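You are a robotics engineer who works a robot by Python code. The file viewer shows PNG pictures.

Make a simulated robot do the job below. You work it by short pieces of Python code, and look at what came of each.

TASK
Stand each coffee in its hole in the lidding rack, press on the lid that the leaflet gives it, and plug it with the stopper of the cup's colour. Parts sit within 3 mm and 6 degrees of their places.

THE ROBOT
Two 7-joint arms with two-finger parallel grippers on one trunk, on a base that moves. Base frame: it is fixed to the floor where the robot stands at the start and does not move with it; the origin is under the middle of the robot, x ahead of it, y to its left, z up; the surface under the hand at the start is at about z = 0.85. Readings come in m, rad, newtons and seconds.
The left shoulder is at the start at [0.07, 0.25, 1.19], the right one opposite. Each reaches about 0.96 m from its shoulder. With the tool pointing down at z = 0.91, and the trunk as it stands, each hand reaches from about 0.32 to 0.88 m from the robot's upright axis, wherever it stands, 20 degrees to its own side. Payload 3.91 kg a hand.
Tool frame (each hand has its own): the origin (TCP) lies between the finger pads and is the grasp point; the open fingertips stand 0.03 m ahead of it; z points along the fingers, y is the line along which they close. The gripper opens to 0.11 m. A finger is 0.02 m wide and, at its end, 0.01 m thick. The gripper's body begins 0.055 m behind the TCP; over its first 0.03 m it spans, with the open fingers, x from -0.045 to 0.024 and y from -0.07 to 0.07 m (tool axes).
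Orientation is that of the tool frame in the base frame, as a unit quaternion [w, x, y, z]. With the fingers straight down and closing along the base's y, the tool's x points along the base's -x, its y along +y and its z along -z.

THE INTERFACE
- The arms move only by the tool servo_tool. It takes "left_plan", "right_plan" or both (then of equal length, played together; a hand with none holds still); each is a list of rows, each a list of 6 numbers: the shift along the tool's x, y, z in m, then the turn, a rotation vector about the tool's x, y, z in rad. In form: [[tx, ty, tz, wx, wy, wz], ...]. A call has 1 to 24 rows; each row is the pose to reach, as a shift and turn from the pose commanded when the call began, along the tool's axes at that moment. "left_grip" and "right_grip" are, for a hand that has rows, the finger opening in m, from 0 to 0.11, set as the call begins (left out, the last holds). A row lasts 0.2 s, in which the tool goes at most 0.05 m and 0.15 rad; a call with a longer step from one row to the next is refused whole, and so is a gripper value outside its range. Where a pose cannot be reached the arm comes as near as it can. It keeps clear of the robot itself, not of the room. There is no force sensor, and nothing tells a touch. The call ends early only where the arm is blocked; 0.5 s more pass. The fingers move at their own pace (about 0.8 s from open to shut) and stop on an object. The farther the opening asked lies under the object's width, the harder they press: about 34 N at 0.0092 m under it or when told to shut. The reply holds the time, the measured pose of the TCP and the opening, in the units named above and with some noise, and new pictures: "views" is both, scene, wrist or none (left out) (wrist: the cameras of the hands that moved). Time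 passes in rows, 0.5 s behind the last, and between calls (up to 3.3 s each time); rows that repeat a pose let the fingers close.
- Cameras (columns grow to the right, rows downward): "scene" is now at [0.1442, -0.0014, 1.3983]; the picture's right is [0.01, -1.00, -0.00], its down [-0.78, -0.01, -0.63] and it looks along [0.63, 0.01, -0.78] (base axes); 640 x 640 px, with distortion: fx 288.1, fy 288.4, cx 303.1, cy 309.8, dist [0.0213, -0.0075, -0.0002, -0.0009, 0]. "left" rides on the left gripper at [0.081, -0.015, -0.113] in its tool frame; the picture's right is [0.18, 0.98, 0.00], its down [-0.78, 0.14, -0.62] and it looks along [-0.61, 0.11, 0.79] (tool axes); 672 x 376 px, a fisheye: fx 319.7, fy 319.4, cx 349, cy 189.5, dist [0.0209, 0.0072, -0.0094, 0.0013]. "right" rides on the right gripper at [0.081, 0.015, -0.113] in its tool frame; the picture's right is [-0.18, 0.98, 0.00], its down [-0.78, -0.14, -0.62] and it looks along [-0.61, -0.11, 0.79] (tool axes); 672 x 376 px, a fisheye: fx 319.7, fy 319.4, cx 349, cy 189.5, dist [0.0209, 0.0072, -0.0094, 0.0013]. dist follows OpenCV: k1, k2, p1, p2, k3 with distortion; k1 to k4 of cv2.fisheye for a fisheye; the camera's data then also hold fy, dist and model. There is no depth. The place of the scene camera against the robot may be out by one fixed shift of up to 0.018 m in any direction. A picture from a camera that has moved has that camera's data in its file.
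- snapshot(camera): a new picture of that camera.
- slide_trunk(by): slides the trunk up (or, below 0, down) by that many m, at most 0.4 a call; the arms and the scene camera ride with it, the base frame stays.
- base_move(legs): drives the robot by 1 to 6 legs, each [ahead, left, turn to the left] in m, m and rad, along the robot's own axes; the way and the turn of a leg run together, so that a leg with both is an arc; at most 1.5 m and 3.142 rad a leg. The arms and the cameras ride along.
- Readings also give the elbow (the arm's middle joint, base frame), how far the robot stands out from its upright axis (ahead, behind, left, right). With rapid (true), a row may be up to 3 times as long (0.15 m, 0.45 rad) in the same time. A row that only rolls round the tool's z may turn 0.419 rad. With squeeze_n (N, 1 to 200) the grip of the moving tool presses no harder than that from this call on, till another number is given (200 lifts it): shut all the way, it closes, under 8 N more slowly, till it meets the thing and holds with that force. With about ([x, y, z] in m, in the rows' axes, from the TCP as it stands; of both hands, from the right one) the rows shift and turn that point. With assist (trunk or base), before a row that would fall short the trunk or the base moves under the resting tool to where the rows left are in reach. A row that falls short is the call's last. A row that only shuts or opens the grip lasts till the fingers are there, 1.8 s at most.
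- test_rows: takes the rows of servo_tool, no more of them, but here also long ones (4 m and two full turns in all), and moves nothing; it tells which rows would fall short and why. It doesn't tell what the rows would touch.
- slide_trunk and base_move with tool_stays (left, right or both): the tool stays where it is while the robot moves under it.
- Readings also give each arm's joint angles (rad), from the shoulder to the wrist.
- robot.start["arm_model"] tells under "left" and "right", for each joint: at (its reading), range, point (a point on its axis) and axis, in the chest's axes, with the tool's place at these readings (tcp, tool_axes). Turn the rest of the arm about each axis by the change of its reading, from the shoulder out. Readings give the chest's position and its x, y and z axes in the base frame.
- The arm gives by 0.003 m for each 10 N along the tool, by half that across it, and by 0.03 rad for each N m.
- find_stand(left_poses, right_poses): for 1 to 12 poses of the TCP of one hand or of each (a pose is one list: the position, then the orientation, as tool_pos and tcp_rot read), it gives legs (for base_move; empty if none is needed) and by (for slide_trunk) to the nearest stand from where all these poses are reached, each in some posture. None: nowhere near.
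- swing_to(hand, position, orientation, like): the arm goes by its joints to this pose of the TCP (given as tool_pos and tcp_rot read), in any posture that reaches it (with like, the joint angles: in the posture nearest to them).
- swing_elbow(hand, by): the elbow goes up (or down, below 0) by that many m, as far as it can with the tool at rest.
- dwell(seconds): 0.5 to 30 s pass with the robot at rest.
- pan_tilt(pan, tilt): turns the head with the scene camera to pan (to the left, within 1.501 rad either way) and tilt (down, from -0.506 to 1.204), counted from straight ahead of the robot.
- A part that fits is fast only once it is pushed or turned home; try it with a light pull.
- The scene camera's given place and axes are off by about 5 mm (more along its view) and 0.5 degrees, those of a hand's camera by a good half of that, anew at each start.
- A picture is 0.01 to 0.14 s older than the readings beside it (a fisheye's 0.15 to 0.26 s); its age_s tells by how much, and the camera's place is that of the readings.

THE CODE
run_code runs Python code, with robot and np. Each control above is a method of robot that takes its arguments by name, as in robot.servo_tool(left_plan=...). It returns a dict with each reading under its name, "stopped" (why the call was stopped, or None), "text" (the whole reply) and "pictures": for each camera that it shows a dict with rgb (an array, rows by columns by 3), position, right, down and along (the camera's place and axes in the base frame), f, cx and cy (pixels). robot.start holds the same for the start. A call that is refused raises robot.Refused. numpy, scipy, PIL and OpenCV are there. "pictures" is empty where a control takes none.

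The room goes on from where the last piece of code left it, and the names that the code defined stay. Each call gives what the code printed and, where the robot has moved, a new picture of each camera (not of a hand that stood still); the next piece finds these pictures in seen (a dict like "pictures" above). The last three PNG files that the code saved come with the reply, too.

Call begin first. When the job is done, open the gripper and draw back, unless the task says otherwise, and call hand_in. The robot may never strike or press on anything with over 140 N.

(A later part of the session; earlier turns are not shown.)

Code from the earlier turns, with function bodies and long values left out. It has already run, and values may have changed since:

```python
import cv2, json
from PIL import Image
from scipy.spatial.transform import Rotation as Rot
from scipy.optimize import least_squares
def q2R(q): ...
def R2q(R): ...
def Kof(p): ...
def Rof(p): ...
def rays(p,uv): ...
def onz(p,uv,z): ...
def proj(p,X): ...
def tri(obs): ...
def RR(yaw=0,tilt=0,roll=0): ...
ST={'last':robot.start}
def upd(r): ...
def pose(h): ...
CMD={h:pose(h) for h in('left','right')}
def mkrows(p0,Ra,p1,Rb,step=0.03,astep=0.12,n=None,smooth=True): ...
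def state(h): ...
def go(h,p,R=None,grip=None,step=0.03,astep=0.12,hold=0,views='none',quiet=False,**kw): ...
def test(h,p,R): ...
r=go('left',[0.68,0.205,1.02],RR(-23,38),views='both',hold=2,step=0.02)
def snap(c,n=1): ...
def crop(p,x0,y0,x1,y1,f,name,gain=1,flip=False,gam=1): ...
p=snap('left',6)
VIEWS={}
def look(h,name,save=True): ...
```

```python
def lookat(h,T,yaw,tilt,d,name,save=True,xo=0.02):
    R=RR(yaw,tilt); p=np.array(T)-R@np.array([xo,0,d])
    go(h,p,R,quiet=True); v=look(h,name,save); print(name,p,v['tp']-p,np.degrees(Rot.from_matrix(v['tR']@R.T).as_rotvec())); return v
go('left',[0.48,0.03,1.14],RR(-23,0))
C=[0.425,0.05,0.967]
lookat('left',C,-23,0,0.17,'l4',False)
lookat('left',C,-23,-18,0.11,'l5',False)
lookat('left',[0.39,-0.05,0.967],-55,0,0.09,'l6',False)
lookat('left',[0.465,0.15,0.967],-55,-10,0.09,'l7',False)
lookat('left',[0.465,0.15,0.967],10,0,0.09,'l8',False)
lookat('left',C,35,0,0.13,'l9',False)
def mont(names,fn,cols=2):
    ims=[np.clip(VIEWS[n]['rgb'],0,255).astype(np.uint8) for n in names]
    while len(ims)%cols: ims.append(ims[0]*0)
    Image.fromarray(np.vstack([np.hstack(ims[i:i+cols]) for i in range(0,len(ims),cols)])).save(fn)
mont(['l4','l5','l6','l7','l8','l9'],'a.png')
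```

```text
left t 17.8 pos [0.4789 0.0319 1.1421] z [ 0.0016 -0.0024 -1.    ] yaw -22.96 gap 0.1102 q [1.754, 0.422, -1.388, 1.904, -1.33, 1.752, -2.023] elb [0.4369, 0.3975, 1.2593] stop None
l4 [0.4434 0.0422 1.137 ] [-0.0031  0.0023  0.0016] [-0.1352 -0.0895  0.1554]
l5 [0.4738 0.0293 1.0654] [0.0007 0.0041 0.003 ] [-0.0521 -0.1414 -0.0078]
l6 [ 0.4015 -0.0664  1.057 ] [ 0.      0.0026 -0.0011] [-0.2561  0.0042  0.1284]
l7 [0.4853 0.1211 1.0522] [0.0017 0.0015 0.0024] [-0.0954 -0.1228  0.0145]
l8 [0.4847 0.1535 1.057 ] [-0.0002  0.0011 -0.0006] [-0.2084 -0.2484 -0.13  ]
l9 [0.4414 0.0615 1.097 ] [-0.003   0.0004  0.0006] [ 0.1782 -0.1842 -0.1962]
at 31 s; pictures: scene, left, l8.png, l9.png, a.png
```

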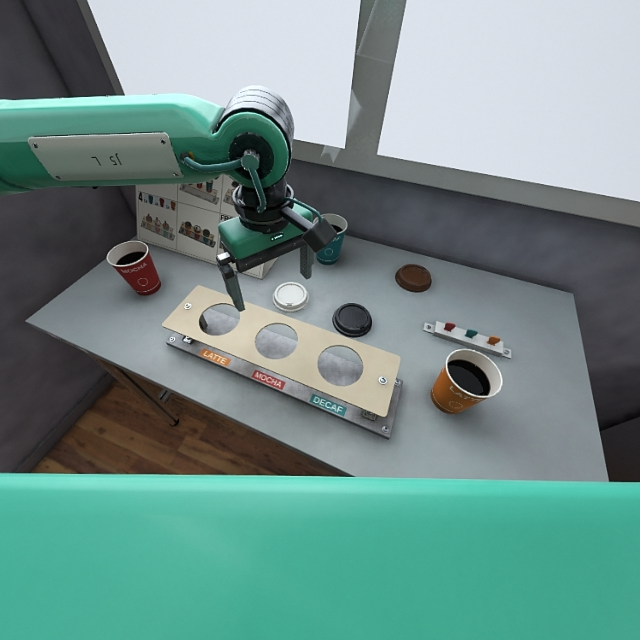

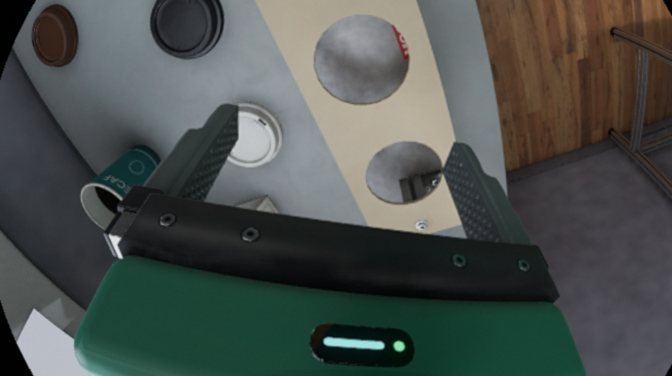

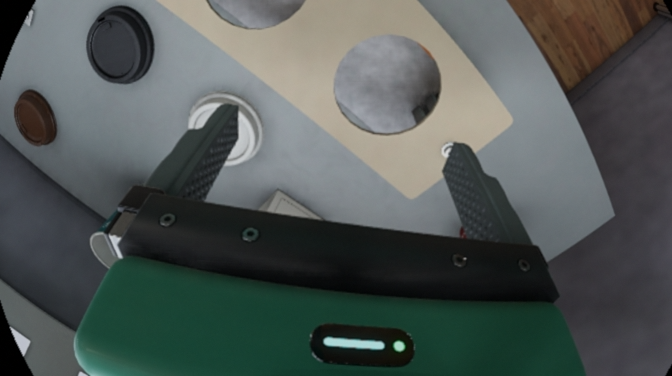

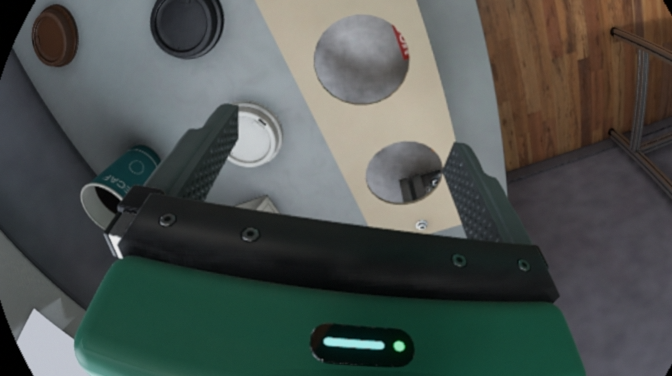

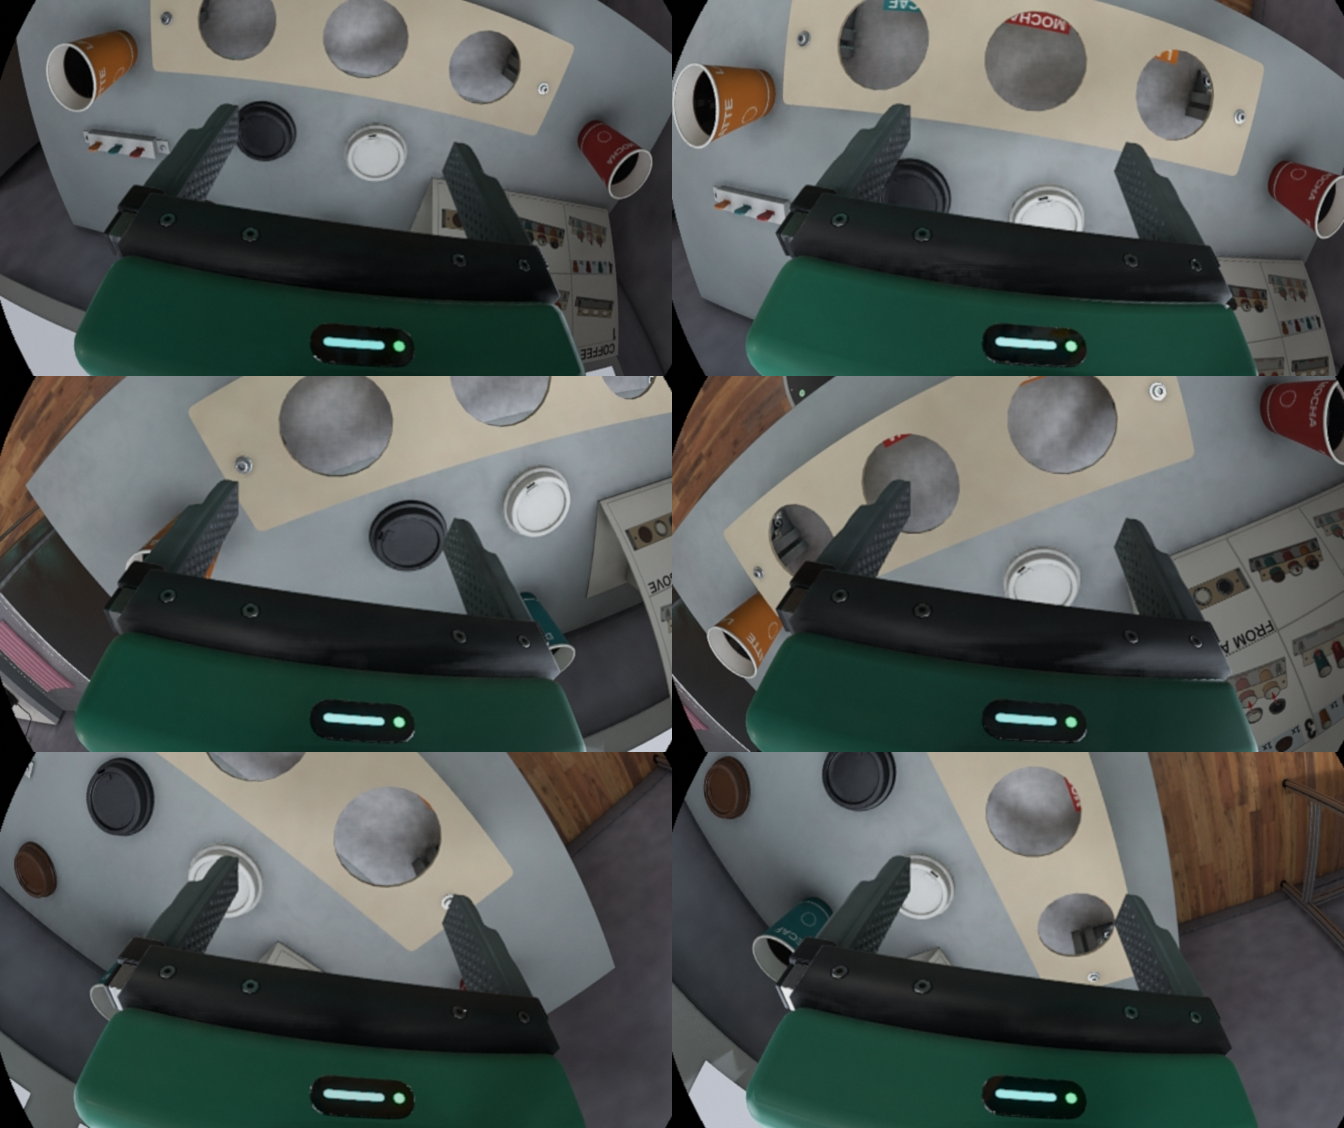

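```python
for n,v in VIEWS.items():
    Rc=Rof(v)
    print(n,'meas',v['tR'].T@(v['position']-v['tp']),'cmd',v['cmd'][1].T@(v['position']-v['cmd'][0]), 'along',v['tR'].T@v['along'],v['cmd'][1].T@v['along'])
for i in range(8):
    r=upd(robot.dwell(seconds=0.5)); q=robot.snapshot(camera='left')['pictures']['left']
    print(r['left_tool_pos'],r['left_tcp_rot'],q['position'],q['along'],r['left_joint angles'],r['chest position'],r['robot x, y, heading'])
```

```text
l1 meas [ 0.0807 -0.0143 -0.1128] cmd [ 0.0815 -0.0145 -0.1141] along [-0.6031  0.1119  0.7898] [-0.6048  0.1112  0.7885]
l2 meas [ 0.0808 -0.0137 -0.1109] cmd [ 0.0811 -0.0154 -0.1084] along [-0.6048  0.1108  0.7886] [-0.6066  0.1101  0.7873]
l3 meas [ 0.0806 -0.0156 -0.1117] cmd [ 0.0827 -0.0162 -0.1132] along [-0.603   0.1104  0.7902] [-0.6047  0.1096  0.7889]
l4 meas [ 0.0812 -0.0139 -0.1137] cmd [ 0.0852 -0.013  -0.1151] along [-0.606   0.1091  0.788 ] [-0.6076  0.1095  0.7867]
l5 meas [ 0.0819 -0.0145 -0.1107] cmd [ 0.084  -0.0105 -0.113 ] along [-0.6064  0.1082  0.7879] [-0.6084  0.1083  0.7863]
l6 meas [ 0.0799 -0.0156 -0.1127] cmd [ 0.0824 -0.0139 -0.1114] along [-0.6037  0.1083  0.7898] [-0.6063  0.1076  0.7879]
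l7 meas [ 0.0806 -0.0155 -0.1124] cmd [ 0.0815 -0.0133 -0.1145] along [-0.6054  0.1088  0.7884] [-0.6074  0.1096  0.7868]
l8 meas [ 0.0817 -0.0156 -0.1119] cmd [ 0.0821 -0.0138 -0.1111] along [-0.6034  0.1089  0.79  ] [-0.6065  0.1041  0.7883]
l9 meas [ 0.0813 -0.0152 -0.1114] cmd [ 0.084  -0.0129 -0.1116] along [-0.6036  0.108   0.7901] [-0.6074  0.1065  0.7873]
[0.4384, 0.0621, 1.0975] [0.002, -0.299, 0.954, 0.001] [0.38   0.0029 1.2085] [ 0.4365  0.4355 -0.7873] [1.778, 0.522, -1.515, 2.091, -1.34, 1.618, -0.955] [0.0032, -0.0024, 1.1911] [-0.0015, 0.005, -0.005]
[0.4384, 0.0621, 1.0976] [0.002, -0.299, 0.954, 0.001] [0.38   0.0029 1.2085] [ 0.4365  0.4354 -0.7873] [1.778, 0.522, -1.515, 2.091, -1.34, 1.618, -0.955] [0.0032, -0.0024, 1.1911] [-0.0015, 0.005, -0.005]
[0.4384, 0.0621, 1.0976] [0.002, -0.299, 0.954, 0.001] [0.38   0.0029 1.2085] [ 0.4366  0.4354 -0.7873] [1.778, 0.522, -1.515, 2.091, -1.34, 1.618, -0.955] [0.0032, -0.0024, 1.1911] [-0.0015, 0.005, -0.005]
[0.4384, 0.0621, 1.0976] [0.002, -0.299, 0.954, 0.001] [0.38   0.0029 1.2085] [ 0.4366  0.4354 -0.7873] [1.778, 0.522, -1.515, 2.091, -1.34, 1.618, -0.955] [0.0032, -0.0024, 1.1911] [-0.0015, 0.005, -0.005]
[0.4383, 0.0621, 1.0976] [0.002, -0.299, 0.954, 0.001] [0.38   0.0029 1.2085] [ 0.4366  0.4354 -0.7873] [1.778, 0.522, -1.515, 2.091, -1.34, 1.618, -0.955] [0.0032, -0.0024, 1.1911] [-0.0015, 0.005, -0.005]
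[0.4384, 0.0621, 1.0976] [0.002, -0.299, 0.954, 0.001] [0.38   0.0029 1.2085] [ 0.4366  0.4354 -0.7873] [1.778, 0.522, -1.515, 2.091, -1.34, 1.618, -0.955] [0.0032, -0.0024, 1.1911] [-0.0015, 0.005, -0.005]
[0.4384, 0.0621, 1.0976] [0.002, -0.299, 0.954, 0.001] [0.38   0.0029 1.2085] [ 0.4366  0.4354 -0.7873] [1.778, 0.522, -1.515, 2.091, -1.34, 1.618, -0.955] [0.0032, -0.0024, 1.1911] [-0.0015, 0.005, -0.005]
[0.4384, 0.0621, 1.0976] [0.002, -0.299, 0.954, 0.001] [0.38   0.0029 1.2085] [ 0.4366  0.4354 -0.7873] [1.778, 0.522, -1.515, 2.091, -1.34, 1.618, -0.955] [0.0032, -0.0024, 1.1911] [-0.0015, 0.005, -0.005]
at 35 s; pictures: scene
```

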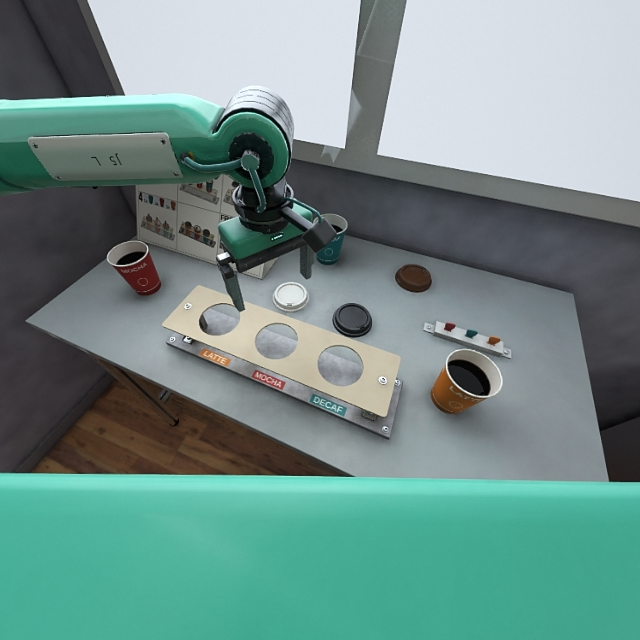

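```python
from scipy.ndimage import map_coordinates, gaussian_filter
MOUNT={'left':np.zeros(6),'right':np.zeros(6),'scene':np.zeros(6)}
def cc(v,m=None,ex=None):
    h=v.get('h','scene')
    if m is None: m=MOUNT[h]
    Rc=Rof(v); U,_,Vt=np.linalg.svd(Rc); Rc=U@Vt
    R2=Rc@Rot.from_rotvec(m[3:]).as_matrix(); pos=v['position']+Rc@m[:3]
    if ex is not None:
        pos=pos+ex[:3]; R2=Rot.from_rotvec(ex[3:]).as_matrix()@R2
    q=dict(v); q['position']=pos; q['right'],q['down'],q['along']=R2.T
    return q
GM={}
m=np.zeros((376,672),np.uint8)
cv2.fillPoly(m,[np.array([(60,376),(70,330),(100,235),(125,182),(150,172),(185,128),(222,98),(244,100),(243,145),(215,198),(330,215),(465,232),(438,175),(450,137),(470,138),(502,178),(535,240),(565,290),(600,376)])],1)
GM['left']=m>0; 
m=np.zeros((376,672),np.uint8)
cv2.fillPoly(m,[np.array([(108,376),(133,300),(147,248),(165,243),(195,185),(228,146),(248,146),(258,182),(234,246),(360,232),(484,212),(450,150),(450,110),(474,108),(512,138),(545,198),(572,222),(580,280),(612,376)])],1)
GM['right']=m>0
def okpix(v,uv,mask=True):
    H,W=v['rgb'].shape[:2]
    ok=(uv[:,0]>6)&(uv[:,0]<W-7)&(uv[:,1]>6)&(uv[:,1]<H-7)
    if v.get('h','scene')!='scene':
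        ok&=np.hypot(uv[:,0]-349,uv[:,1]-189)<335
        if mask:
            i=np.clip(uv.round().astype(int),0,[W-1,H-1]); ok&=~GM[v['h']][i[:,1],i[:,0]]
    return ok
def edges(v,cam,X,Tn,rng=5,feat=None,sign=0,mask=True,thr=3):
    # X points, Tn outward 3D normal; returns idx, edge uv, image normal
    u=proj(cam,X); 
    tg=np.cross(Tn,[0,0,1.]); t=proj(cam,X+1e-4*tg)-u; t/=np.linalg.norm(t,axis=1,keepdims=True)
    n=np.c_[t[:,1],-t[:,0]]; o=proj(cam,X+1e-4*Tn)-u; n*=np.sign((n*o).sum(1))[:,None]
    ok=okpix(v,u,mask)
    im=v['rgb'].astype(float)
    F=im if feat is None else feat(im)[...,None]
    ss=np.arange(-rng-1,rng+1.01,0.25)
    pr=0
    for a in(-1,0,1):
        P=u[:,None]+n[:,None]*ss[None,:,None]+a*t[:,None]
        pr=pr+np.stack([map_coordinates(F[...,c],[P[...,1],P[...,0]],order=1,mode='nearest') for c in range(F.shape[2])],-1)/3
    g=gaussian_filter(pr,(0,2.5,0),order=(0,1,0))*4
    g=np.linalg.norm(g,axis=2) if sign==0 else sign*g[...,0]
    g[:,:4]=0;g[:,-4:]=0
    k=g.argmax(1); I=np.arange(len(k)); ok&=(k>4)&(k<len(ss)-5)&(g[I,k]>thr)
    k=np.clip(k,1,len(ss)-2); a,b,c=g[I,k-1],g[I,k],g[I,k+1]
    d=ss[k]+0.25*0.5*(a-c)/np.where(abs(a-2*b+c)>1e-9,a-2*b+c,1)
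    return np.where(ok)[0],(u+n*d[:,None])[ok],n[ok]
def rackpts(a):
    x,y,z,yaw,d,r,Lh,Wf,Wb=a
    f=np.array([np.cos(yaw),np.sin(yaw),0]); l=np.array([-np.sin(yaw),np.cos(yaw),0]); c=np.array([x,y,z])
    X=[];N=[]
    th=np.linspace(0,2*np.pi,48,endpoint=False); e=np.cos(th)[:,None]*f+np.sin(th)[:,None]*l
    for k in(1,0,-1): X.append(c+k*d*l+r*e);N.append(-e)
    t=np.linspace(-.95,.95,50)[:,None]
    X+=[c+Wb*f+t*Lh*l,c-Wf*f+t*Lh*l];N+=[np.tile(f,(50,1)),np.tile(-f,(50,1))]
    t=np.linspace(-.8,.8,14)[:,None]
    X+=[c+Lh*l+t*Wb*f,c-Lh*l+t*Wb*f];N+=[np.tile(l,(14,1)),np.tile(-l,(14,1))]
    return np.vstack(X),np.vstack(N)
def draw(v,cam,X,name=None,f=2,col=(255,0,0),im=None):
    if im is None: im=cv2.resize(np.clip(v['rgb'],0,255).astype(np.uint8),None,fx=f,fy=f,interpolation=cv2.INTER_CUBIC)
    for u in proj(cam,X):
        if np.all(np.abs(u)<3000): cv2.circle(im,(int(round((u[0]+.5)*f-.5)),int(round((u[1]+.5)*f-.5))),1,col,-1)
    if name: Image.fromarray(im).save(name)
    return im
V=VIEWS
h1=tri([(V['l4'],(485,66)),(V['l5'],(1175-672,95)),(V['l7'],(1062-672,420-376)),(V['l8'],(387,84)),(V['l9'],(404,172))]);print(h1)
h2=tri([(V['l4'],(366,37)),(V['l5'],(1035-672,61)),(V['l9'],(362,59))]);print(h2)
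h3=tri([(V['l4'],(237,20)),(V['l5'],(883-672,42)),(V['l6'],(336,424-376))]);print(h3)
print(onz(V['l5'],[(1264-672,66),(1238-672,177),(783-672,103),(985-672,61),(1087-672,61)],h2[0][2]))
```

```text
(array([0.4738, 0.1827, 0.9321]), [2.0167523738331568, 2.060776794374663, 1.223198936549934, 3.714076826751144, 2.473984619820051])
(array([0.4237, 0.0645, 0.9272]), [1.0419376999705656, 1.7664606262165823, 1.9832521894964137])
(array([ 0.3729, -0.0513,  0.9379]), [0.5098473932825319, 0.5570224034028471, 0.9267943730613469])
[[ 0.4586  0.307   0.9272]
 [ 0.5749  0.2621  0.9272]
 [ 0.3866 -0.1746  0.9272]
 [ 0.4127  0.0251  0.9272]
 [ 0.4311  0.1087  0.9272]]
at 35 s; pictures: none, as the robot has not moved
```

```python
yel=lambda im:(im[...,0]-im[...,2])*2+0.3*im[...,0]
def fitrack(names,a0,hands=('left',),rngs=(10,6,4,3,3),pv=(0.0004,0.001),verbose=True):
    a=np.array(a0,float); ms={h:MOUNT[h].copy() for h in MOUNT}; ex=np.zeros((len(names),6))
    for rng in rngs:
        X,N=rackpts(a); E=[]
        for i,n in enumerate(names):
            v=V[n]; E.append(edges(v,cc(v,ms[v['h']],ex[i]),X,N,rng,feat=yel,sign=-1))
        def un(x):
            m=dict(ms)
            for j,h in enumerate(hands): m[h]=x[9+6*j:15+6*j]
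            return x[:9],m,x[9+6*len(hands):].reshape(-1,6)
        def res(x,sep=False):
            aa,m,e=un(x); X,N=rackpts(aa); out=[]
            for i,n in enumerate(names):
                v=V[n]; I,u,nn=E[i]
                out.append(((proj(cc(v,m[v['h']],e[i]),X[I])-u)*nn).sum(1))
            if sep: return out
            pri=[np.r_[m[h][:3]/0.004,m[h][3:]/0.007] for h in hands]
            return np.concatenate([np.concatenate(out)/1.0]+pri+[(e/np.r_[[pv[0]]*3,[pv[1]]*3]).ravel()])
        x0=np.concatenate([a]+[ms[h] for h in hands]+[ex.ravel()])
        so=least_squares(res,x0,loss='soft_l1',x_scale=1e-3,max_nfev=15)
        a,ms,ex=un(so.x)
    if verbose:
        print('rack',a,'yaw',np.degrees(a[3]))
        for h in hands: print(h,ms[h][:3]*1000,np.degrees(ms[h][3:]))
        for n,o,e in zip(names,res(so.x,True),ex): print(n,len(o),round(float(np.median(np.abs(o))),2),(e[:3]*1000).round(2),np.degrees(e[3:]).round(2))
    return a,ms,ex
a0=[0.4235,0.065,0.93,np.radians(-23.3),0.127,0.0425,0.21,0.063,0.063]
names=['l1','l2','l4','l5','l6','l7','l8','l9']
a,ms,ex=fitrack(names,a0)
X,N=rackpts(a)
Image.fromarray(np.vstack([draw(V[n],cc(V[n],ms['left']),X)[:450] for n in('l5','l6','l8')])).save('a.png')
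```

```text
rack [ 0.4261  0.0648  0.9388 -0.4037  0.1276  0.0405  0.199   0.0605  0.06  ] yaw -23.131952552578998
left [2.0205 2.2308 1.9034] [-0.1161 -0.1176 -0.2277]
l1 128 0.11 [ 0.11 -0.98 -0.23] [-0.04 -0.01 -0.  ]
l2 161 0.11 [-0.62 -0.11  0.64] [0.   0.03 0.02]
l4 182 0.14 [-0.15  0.1  -0.87] [ 0.03  0.03 -0.1 ]
l5 181 0.13 [ 0.07 -0.19  0.52] [-0.01 -0.   -0.04]
l6 115 0.13 [ 0.3  -0.02 -0.3 ] [-0.01 -0.01 -0.  ]
l7 167 0.18 [ 0.02  0.28 -0.13] [-0.    0.01  0.05]
l8 107 0.13 [0.08 0.17 0.21] [ 0.01 -0.01  0.01]
l9 137 0.13 [-0.04  0.22  0.09] [0.03 0.   0.03]
at 35 s; pictures: a.png
```

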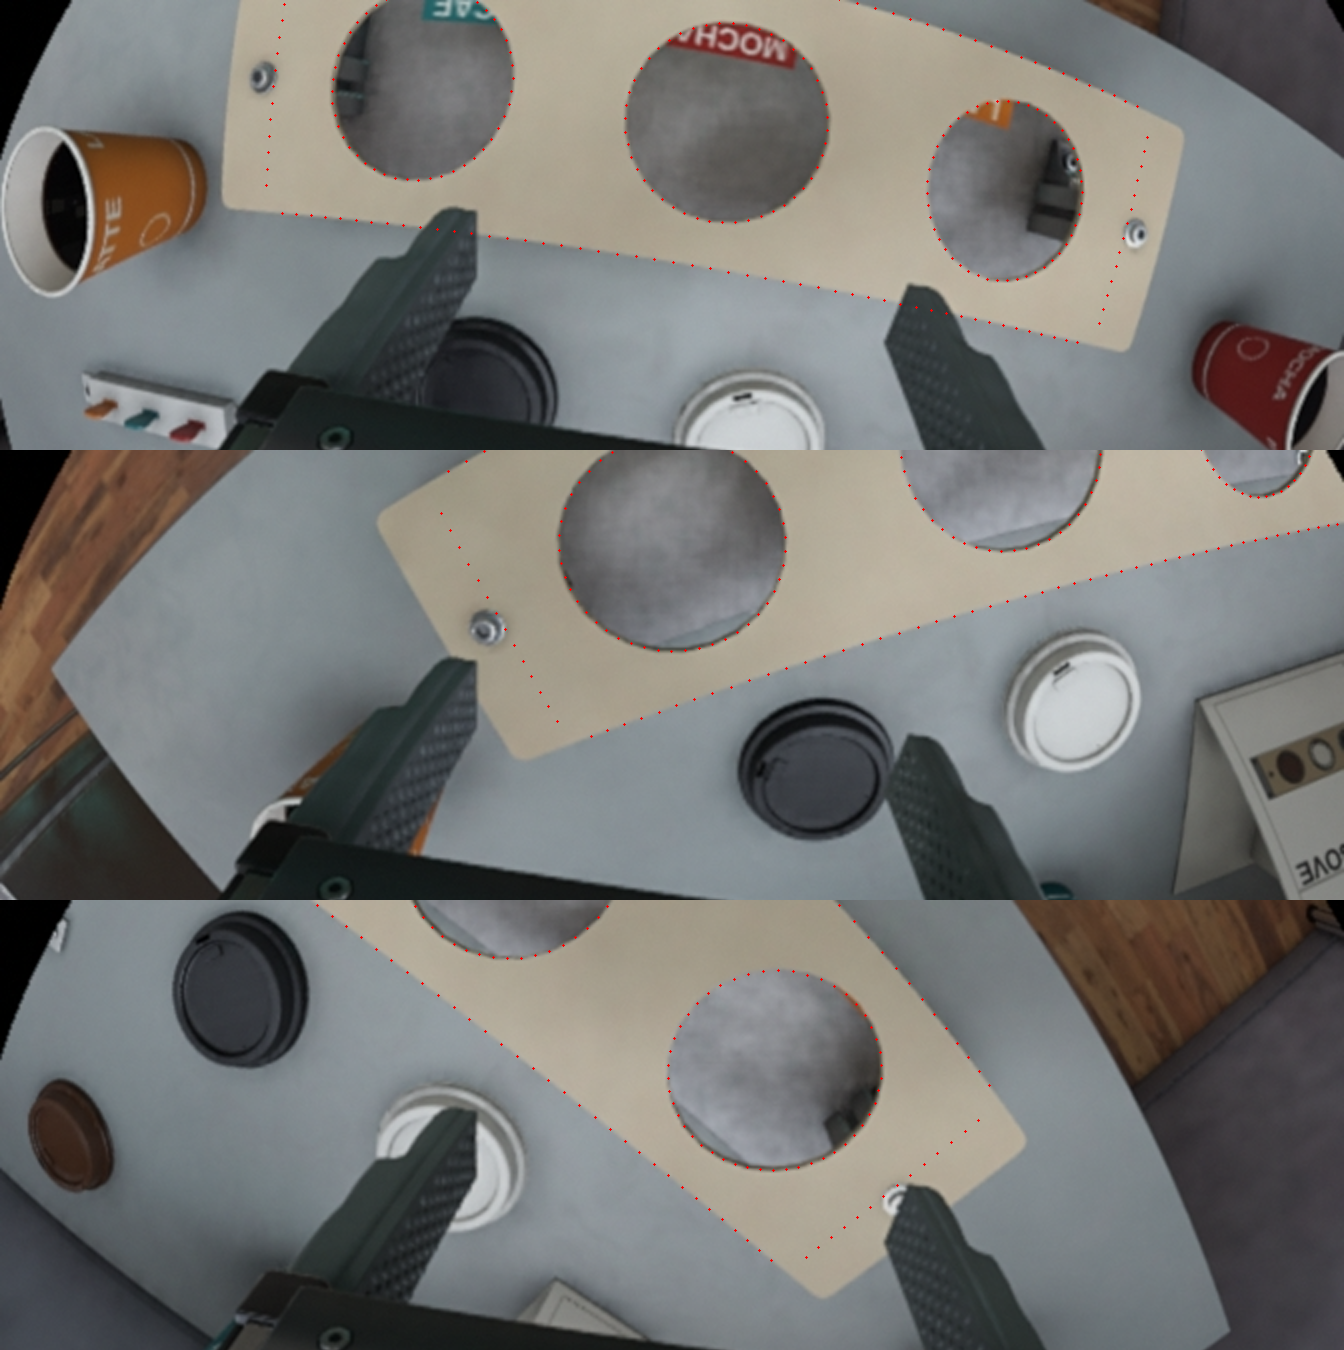

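```python
lookat('left',[0.44,0.09,0.94],70,0,0.13,'l10',False)
go('left',[0.45,0.06,1.09],RR(0,0),quiet=True)
lookat('left',[0.43,0.09,0.94],-23,15,0.14,'l11',False)
lookat('left',[0.42,0.06,0.94],-85,0,0.14,'l12',False); state('left')
go('left',[0.50,0.2,1.13],RR(-23,0))
lookat('left',[0.63,0.39,0.985],0,0,0.12,'l13',False); state('left')
mont(['l10','l11','l12','l13'],'a.png')
a0=a.copy();a0[6]=0.226
names=['l1','l2','l4','l5','l6','l7','l8','l9','l10','l11','l12']
MOUNT['left']=ms['left']
a,ms,ex=fitrack(names,a0,rngs=(8,4,3))
```

```text
l10 [0.4468 0.1088 1.07  ] [-0.0015 -0.0007 -0.0005] [-0.1315  0.1878 -0.2038]
l11 [0.4144 0.0966 1.0804] [-0.0025  0.0007  0.0009] [-0.0562 -0.2397  0.0681]
l12 [0.4217 0.0401 1.08  ] [-0.0017  0.0002  0.0002] [0.1619 0.0071 0.2677]
left t 44.6 pos [0.42   0.0403 1.0802] z [-0.0001  0.0028 -1.    ] yaw -84.73 gap 0.1102 q [1.691, 0.463, -1.464, 2.121, -1.398, 1.649, -2.951] elb [0.4319, 0.4129, 1.2374] stop None
left t 47.0 pos [0.4967 0.2004 1.1312] z [-0.0008 -0.0039 -1.    ] yaw -22.84 gap 0.1102 q [1.789, 0.84, -1.475, 2.012, -1.323, 1.735, -2.337] elb [0.3433, 0.5334, 1.2562] stop None
l13 [0.65  0.39  1.105] [-0.0003 -0.0012  0.0012] [ 0.2292 -0.1146 -0.1146]
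left t 49.9 pos [0.6497 0.3888 1.1062] z [ 0.002  0.004 -1.   ] yaw -0.11 gap 0.1102 q [1.742, 0.929, -1.557, 1.457, -1.491, 1.73, -2.608] elb [0.3231, 0.5588, 1.2367] stop None
rack [ 0.4258  0.0652  0.9362 -0.4015  0.1279  0.0406  0.2259  0.0605  0.0602] yaw -23.001607856923112
left [1.9562 0.8642 3.3716] [-0.0876  0.0025 -0.3307]
l1 144 0.11 [-0.02 -0.65 -0.26] [-0.03  0.   -0.01]
l2 180 0.09 [-0.68 -0.1   0.86] [-0.01  0.04 -0.  ]
l4 202 0.12 [-0.23  0.14 -0.88] [ 0.04  0.04 -0.12]
l5 204 0.14 [ 0.47 -0.36  0.17] [-0.02 -0.02 -0.05]
l6 123 0.13 [ 0.12 -0.14 -0.22] [-0.03  0.   -0.01]
l7 179 0.18 [-0.22  0.25 -0.25] [0.02 0.02 0.05]
l8 114 0.12 [-0.08  0.59  0.22] [0.04 0.   0.01]
l9 132 0.15 [-0.04  0.4   0.12] [ 0.05 -0.    0.03]
l10 112 0.19 [ 0.07 -0.27  0.22] [ 0.01 -0.02  0.04]
l11 216 0.21 [0.65 0.03 0.14] [-0.02 -0.01  0.05]
l12 122 0.18 [ 0.05  0.08 -0.2 ] [ 0.01  0.   -0.03]
at 50 s; pictures: scene, left, l12.png, l13.png, a.png
```

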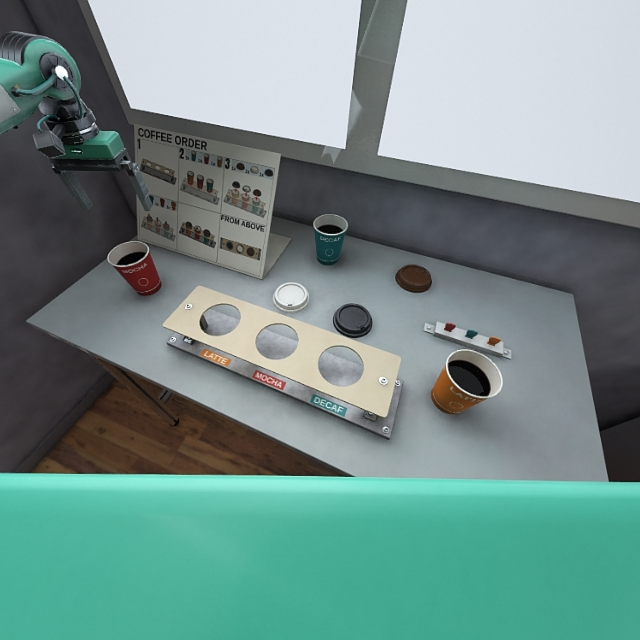

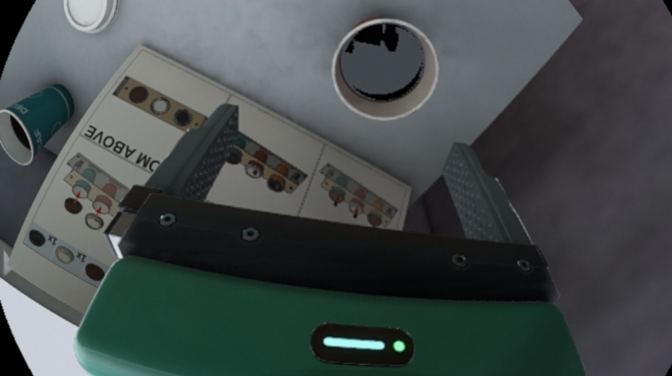

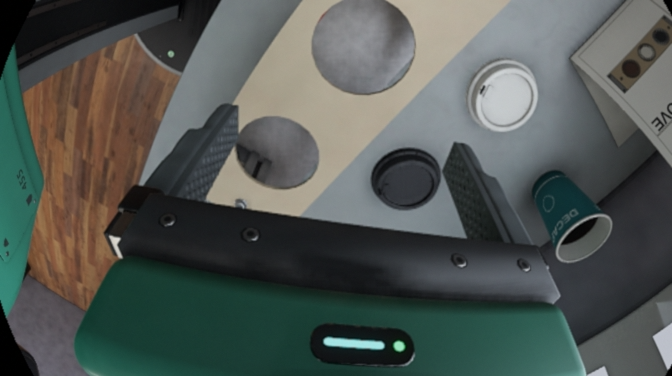

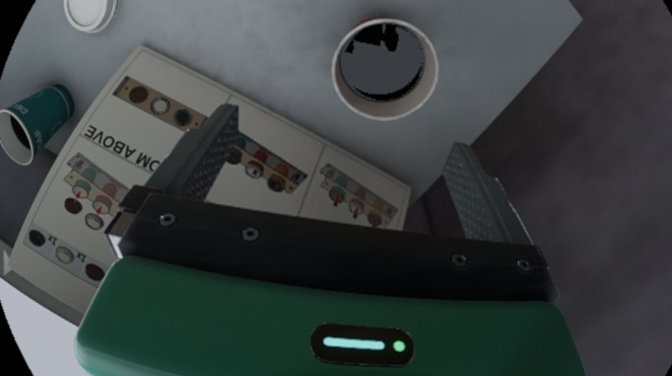

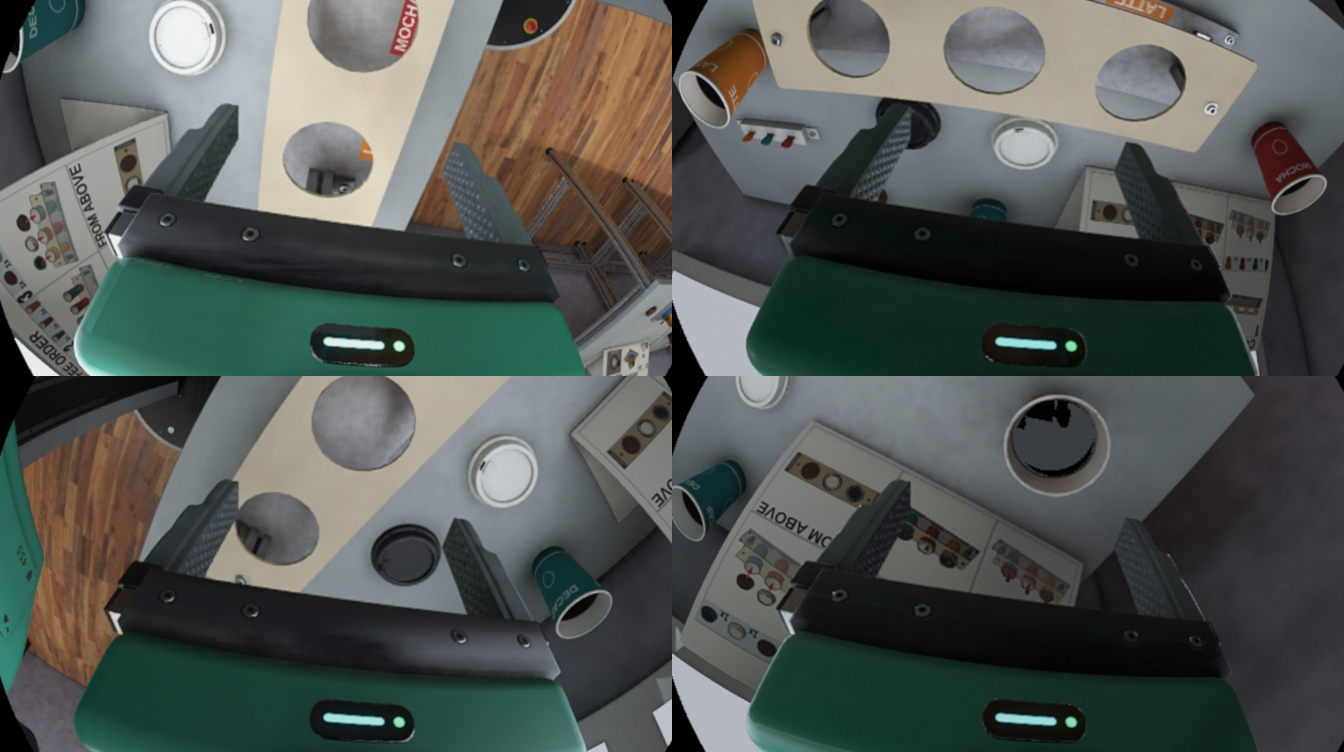

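```python
MOUNT['left']=ms['left']; RACK=a
for h in('right',):
    CMD[h]=pose(h)
lookat('right',[0.35,-0.28,0.985],-23,0,0.13,'r1',False); state('right')
lookat('right',[0.49,-0.35,0.88],-23,0,0.20,'r2',False)
go('right',[0.42,-0.15,1.12],RR(0,0))
lookat('right',[0.40,0.0,0.936],-23,0,0.15,'r3',False); state('right')
lookat('right',[0.40,0.0,0.936],20,-12,0.13,'r4',False); state('right')
lookat('right',[0.40,0.0,0.936],70,0,0.13,'r5',False); state('right')
lookat('right',[0.43,0.07,0.936],30,15,0.13,'r6',False); state('right')
mont(['r1','r2','r3','r4','r5','r6'],'a.png')
```

```text
r1 [ 0.3684 -0.2878  1.115 ] [-0.0002  0.0012  0.0021] [ 0.2246 -0.0457  0.1554]
right t 53.1 pos [ 0.3682 -0.2866  1.1171] z [ 0.0008  0.0039 -1.    ] yaw -22.84 gap 0.1098 q [-0.175, 2.32, 0.346, 2.396, 2.178, -1.114, 1.283] elb [0.1372, -0.5391, 1.4592] stop None
r2 [ 0.5084 -0.3578  1.08  ] [-0.      0.0004  0.0007] [0.1352 0.0895 0.1554]
right t 57.6 pos [ 0.4211 -0.1501  1.1209] z [ 0.006 -0.    -1.   ] yaw -0.11 gap 0.1098 q [-0.744, 2.473, 1.025, 2.218, 2.098, -1.244, 1.285] elb [0.2962, -0.4867, 1.4212] stop None
r3 [ 0.4184 -0.0078  1.086 ] [-0.0007 -0.077   0.017 ] [-0.0229 -0.1125 12.3311]
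right t 60.1 pos [ 0.4177 -0.0848  1.103 ] z [ 0.002  -0.0002 -1.    ] yaw -10.67 gap 0.1098 q [-1.147, 2.559, 1.435, 2.175, 1.916, -1.457, 1.733] elb [0.3864, -0.4536, 1.3297] stop None
r4 [0.4438 0.0159 1.059 ] [-0.0243 -0.1013  0.0432] [  0.9728 -11.5174 -27.5607]
right t 61.9 pos [ 0.4195 -0.0854  1.1022] z [-0.0102 -0.0033 -0.9999] yaw -7.68 gap 0.1098 q [-1.152, 2.557, 1.435, 2.168, 1.922, -1.463, 1.676] elb [0.3806, -0.4534, 1.328] stop None
r5 [0.4068 0.0188 1.066 ] [ 0.0085 -0.1053  0.0384] [ -0.1201  -0.6813 -71.1451]
right t 63.4 pos [ 0.4153 -0.0865  1.1044] z [ 0.0079 -0.0081 -0.9999] yaw -1.15 gap 0.1098 q [-1.159, 2.559, 1.452, 2.183, 1.904, -1.475, 1.585] elb [0.388, -0.4552, 1.324] stop None
r6 [0.4176 0.0628 1.0667] [ 0.0008 -0.1482  0.0369] [ -3.3288  12.8121 -34.1429]
right t 64.6 pos [ 0.4184 -0.0854  1.1036] z [ 0.0337 -0.0093 -0.9994] yaw -4.25 gap 0.1098 q [-1.155, 2.559, 1.454, 2.189, 1.883, -1.477, 1.644] elb [0.3837, -0.4519, 1.3273] stop None
at 65 s; pictures: scene, right, r5.png, r6.png, a.png
```

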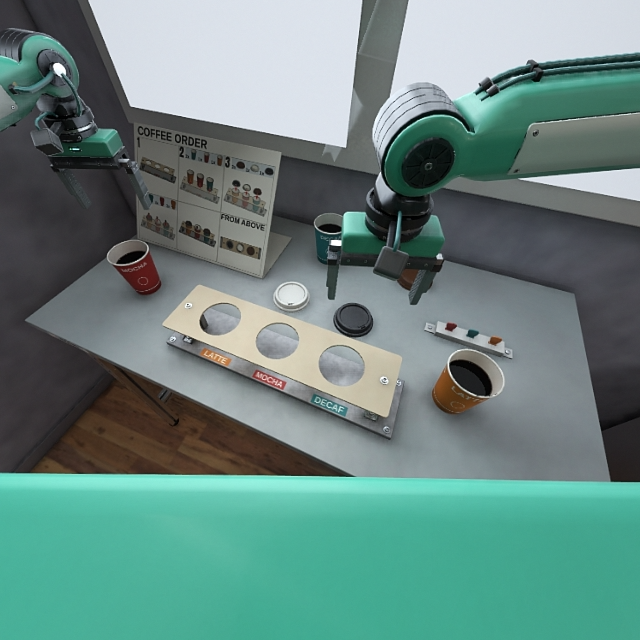

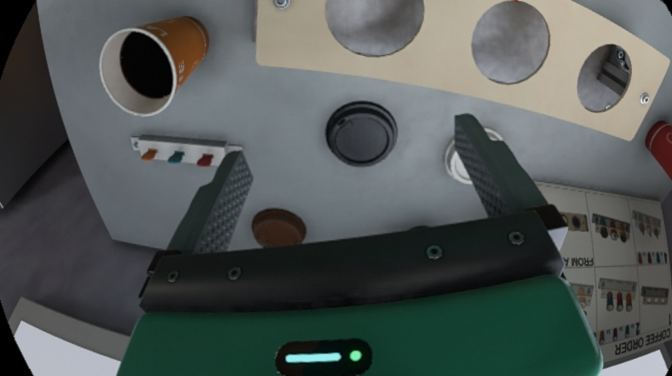

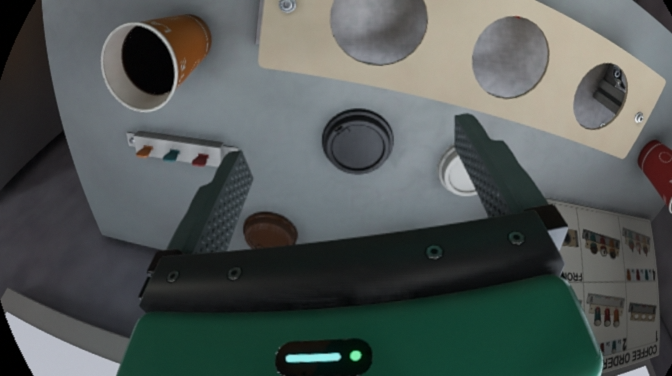

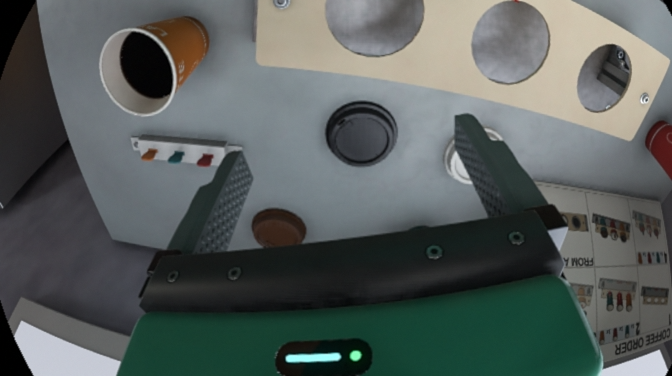

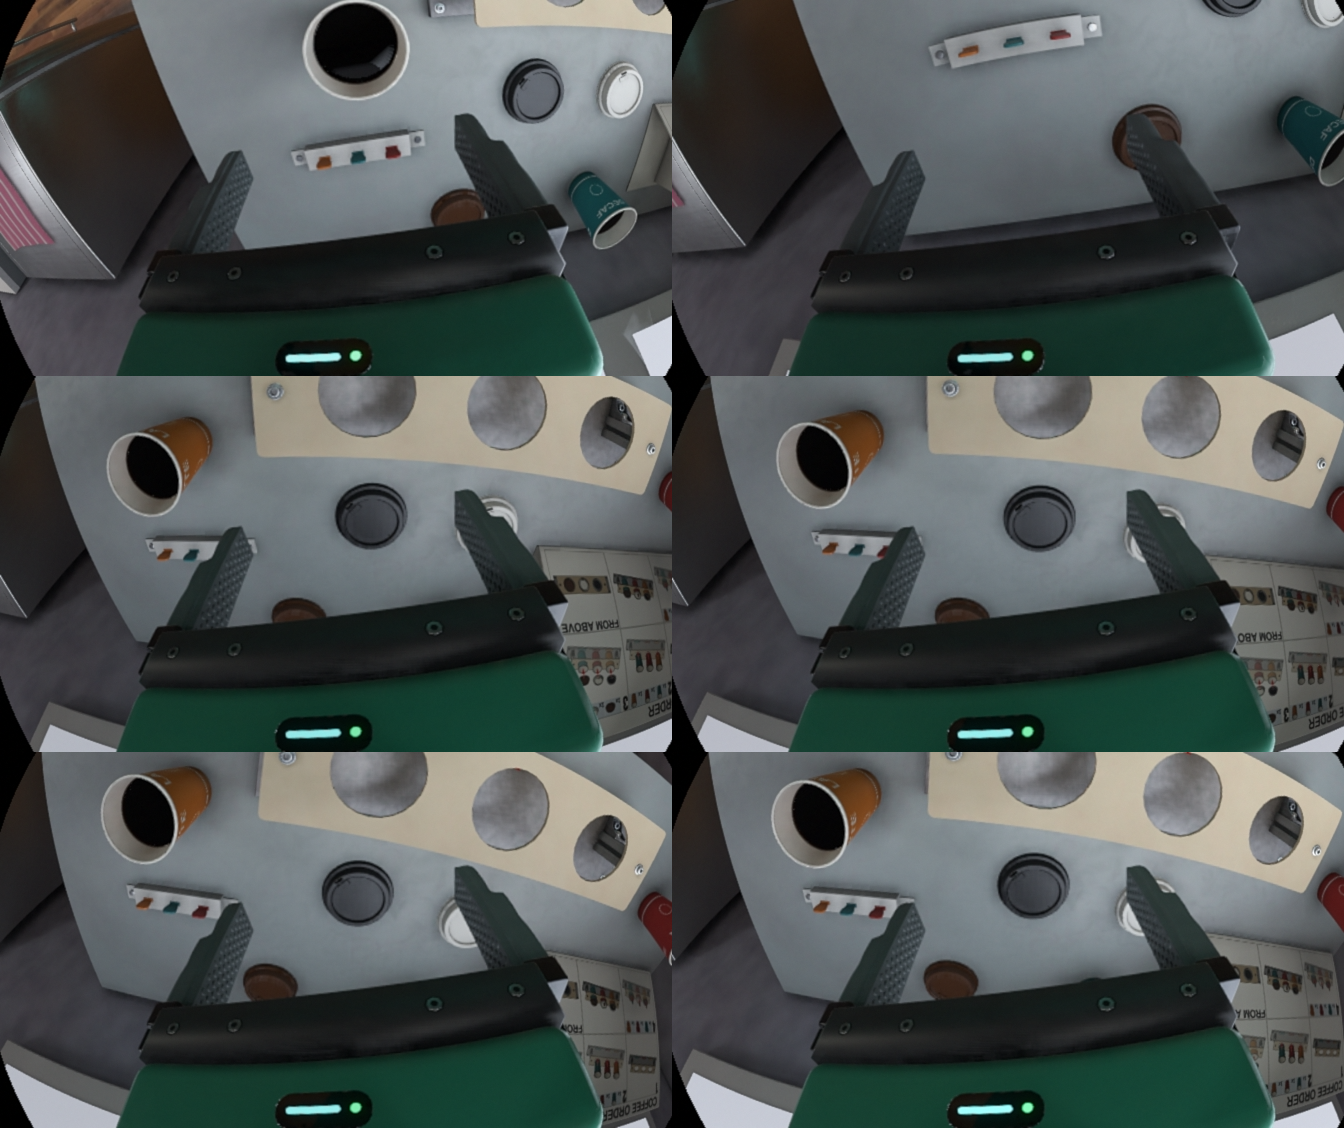

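```python
CMD['right']=pose('right')
test('right',[0.42,0.0,1.10],RR(0,0))
AM=robot.start['arm_model']
def fk(h,q,pts=False):
    m=AM[h]; T=np.eye(4); P=[]
    for i in range(7):
        ax=np.array(m['axis'][i]); pt=np.array(m['point'][i]); P.append((T@np.r_[pt,1])[:3])
        Ri=Rot.from_rotvec(ax/np.linalg.norm(ax)*(q[i]-m['at'][i])).as_matrix(); Ti=np.eye(4);Ti[:3,:3]=Ri;Ti[:3,3]=pt-Ri@pt; T=T@Ti
    cp=np.array(ST['last']['chest position']); CA=np.array(ST['last']['chest axes']).T
    p=cp+CA@(T@np.r_[m['tcp'],1])[:3]; R=CA@T[:3,:3]@np.array(m['tool_axes']).T
    if pts: return p,R,cp+np.array(P)@CA.T
    return p,R
print(fk('right',ST['last']['right_joint angles']),pose('right'))
def ik(h,p,R,q0,w=0.01):
    rg=np.array(AM[h]['range'])
    def f(q):
        a,B=fk(h,q); return np.r_[(a-p)*10,Rot.from_matrix(B@R.T).as_rotvec()*2,w*(q-q0)]
    so=least_squares(f,np.clip(q0,rg[:,0]+.02,rg[:,1]-.02),bounds=(rg[:,0]+.01,rg[:,1]-.01))
    return so.x,np.linalg.norm(so.fun[:6])
rs=np.random.RandomState(0); rg=np.array(AM['right']['range'])
for i in range(25):
    q0=rs.uniform(rg[:,0],rg[:,1]); q,e=ik('right',np.array([0.45,-0.3,1.15]),RR(-23,0),q0)
    if e<0.01: print(q.round(2),fk('right',q,True)[2][3])
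```

```text
right hand would fall short: row 1 (row 1: joint 1, 2 at its end (1 is at the shoulder); short by 0.086 m and 0.07 rad; another posture of the arm reaches the last pose; with assist the robot looks for a place from which the rows are in reach)
(array([ 0.4141, -0.0835,  1.1053]), array([[-0.9967,  0.0724,  0.0367],
       [ 0.072 ,  0.9973, -0.0115],
       [-0.0375, -0.0088, -0.9993]])) (array([ 0.4184, -0.0854,  1.1036]), array([[-0.9967,  0.0741,  0.0337],
       [ 0.0738,  0.9972, -0.0093],
       [-0.0343, -0.0067, -0.9994]]))
[ 1.81  1.12 -1.4   2.12 -1.28  1.83 -1.69] [ 0.2556 -0.5987  1.2386]
[-0.25  2.48  0.31  2.12 -0.8   1.1  -2.11] [ 0.1697 -0.486   1.4954]
[ 1.48  1.07 -1.01  2.12 -1.34  2.   -1.65] [ 0.2791 -0.5888  1.1828]
[ 1.48  1.07 -1.01  2.12  1.8  -2.    1.5 ] [ 0.2791 -0.5888  1.1829]
[ 1.48  1.07 -1.01  2.12 -1.34  2.   -1.65] [ 0.2791 -0.5888  1.1828]
[ 1.62  1.1  -1.18  2.12 -1.31  1.92 -1.67] [ 0.2683 -0.5948  1.2081]
[-0.51  2.17  0.74  2.12  2.08 -1.41  1.27] [ 0.2001 -0.5691  1.3892]
[-0.25  2.49  0.3   2.12  2.35 -1.09  1.02] [ 0.169  -0.4825  1.4983]
[ 2.05  1.13 -1.69  2.12 -1.23  1.73 -1.73] [ 0.2408 -0.599   1.276 ]
[-1.14  2.01  1.51  2.12  1.9  -1.75  1.42] [ 0.2437 -0.5994  1.2683]
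[-0.54  2.15  0.78  2.12  2.07 -1.43  1.28] [ 0.2027 -0.5729  1.3813]
at 65 s; pictures: scene
```

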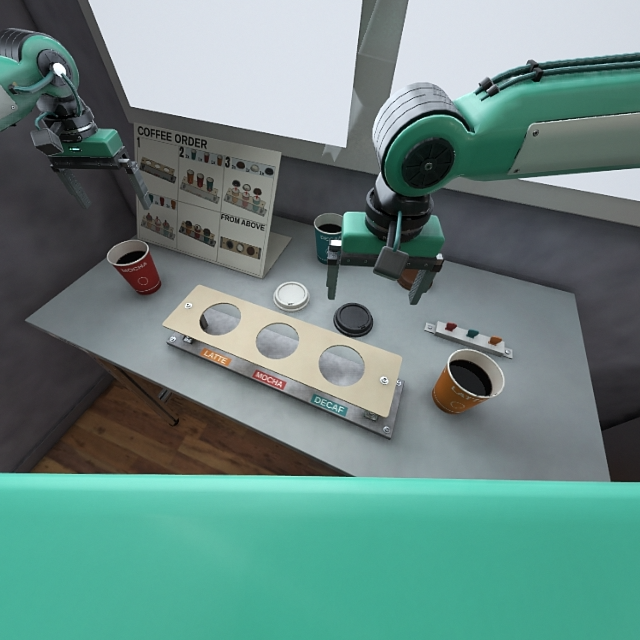

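```python
def go(h,p,R=None,grip=None,step=0.03,astep=0.12,hold=0,views='none',quiet=False,**kw):
    p=np.array(p,float)
    if R is None: R=CMD[h][1]
    while True:
        p0,Ra=CMD[h]
        rows=mkrows(p0,Ra,p,R,step,astep)
        last=len(rows)+hold<=24
        if last: rows=rows+[rows[-1]]*hold
        else: rows=rows[:min(24,len(rows)-1)] if len(rows)>1 else rows
        a={h+'_plan':rows,'views':views if last else 'none'}
        if grip is not None: a[h+'_grip']=grip
        a.update(kw)
        r=upd(robot.servo_tool(**a))
        e=np.array(rows[-1])
        CMD[h]=(p0+Ra@e[:3],Ra@Rot.from_rotvec(e[3:]).as_matrix())
        if r['stopped'] or 'short' in r['text']:
            print('STOPPED',r['text']); CMD[h]=pose(h); raise RuntimeError('stopped')
        if last: break
    if not quiet: state(h)
    return r
go('right',[0.45,-0.33,1.22],RR(-10,0))
r1=upd(robot.pan_tilt(pan=-1.1,tilt=0.6)); r2=upd(robot.pan_tilt(pan=1.1,tilt=0.6)); r3=upd(robot.pan_tilt(pan=0.0,tilt=0.888))
Image.fromarray(np.hstack([r2['pictures']['scene']['rgb'],r1['pictures']['scene']['rgb']])).save('a.png')
```

```text
right t 67.1 pos [ 0.4499 -0.3354  1.2215] z [-0.0023 -0.0038 -1.    ] yaw -9.76 gap 0.1098 q [-0.707, 2.026, 1.169, 2.019, 2.059, -1.766, 1.047] elb [0.2027, -0.6006, 1.3348] stop None
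at 73 s; pictures: scene, right, a.png
```

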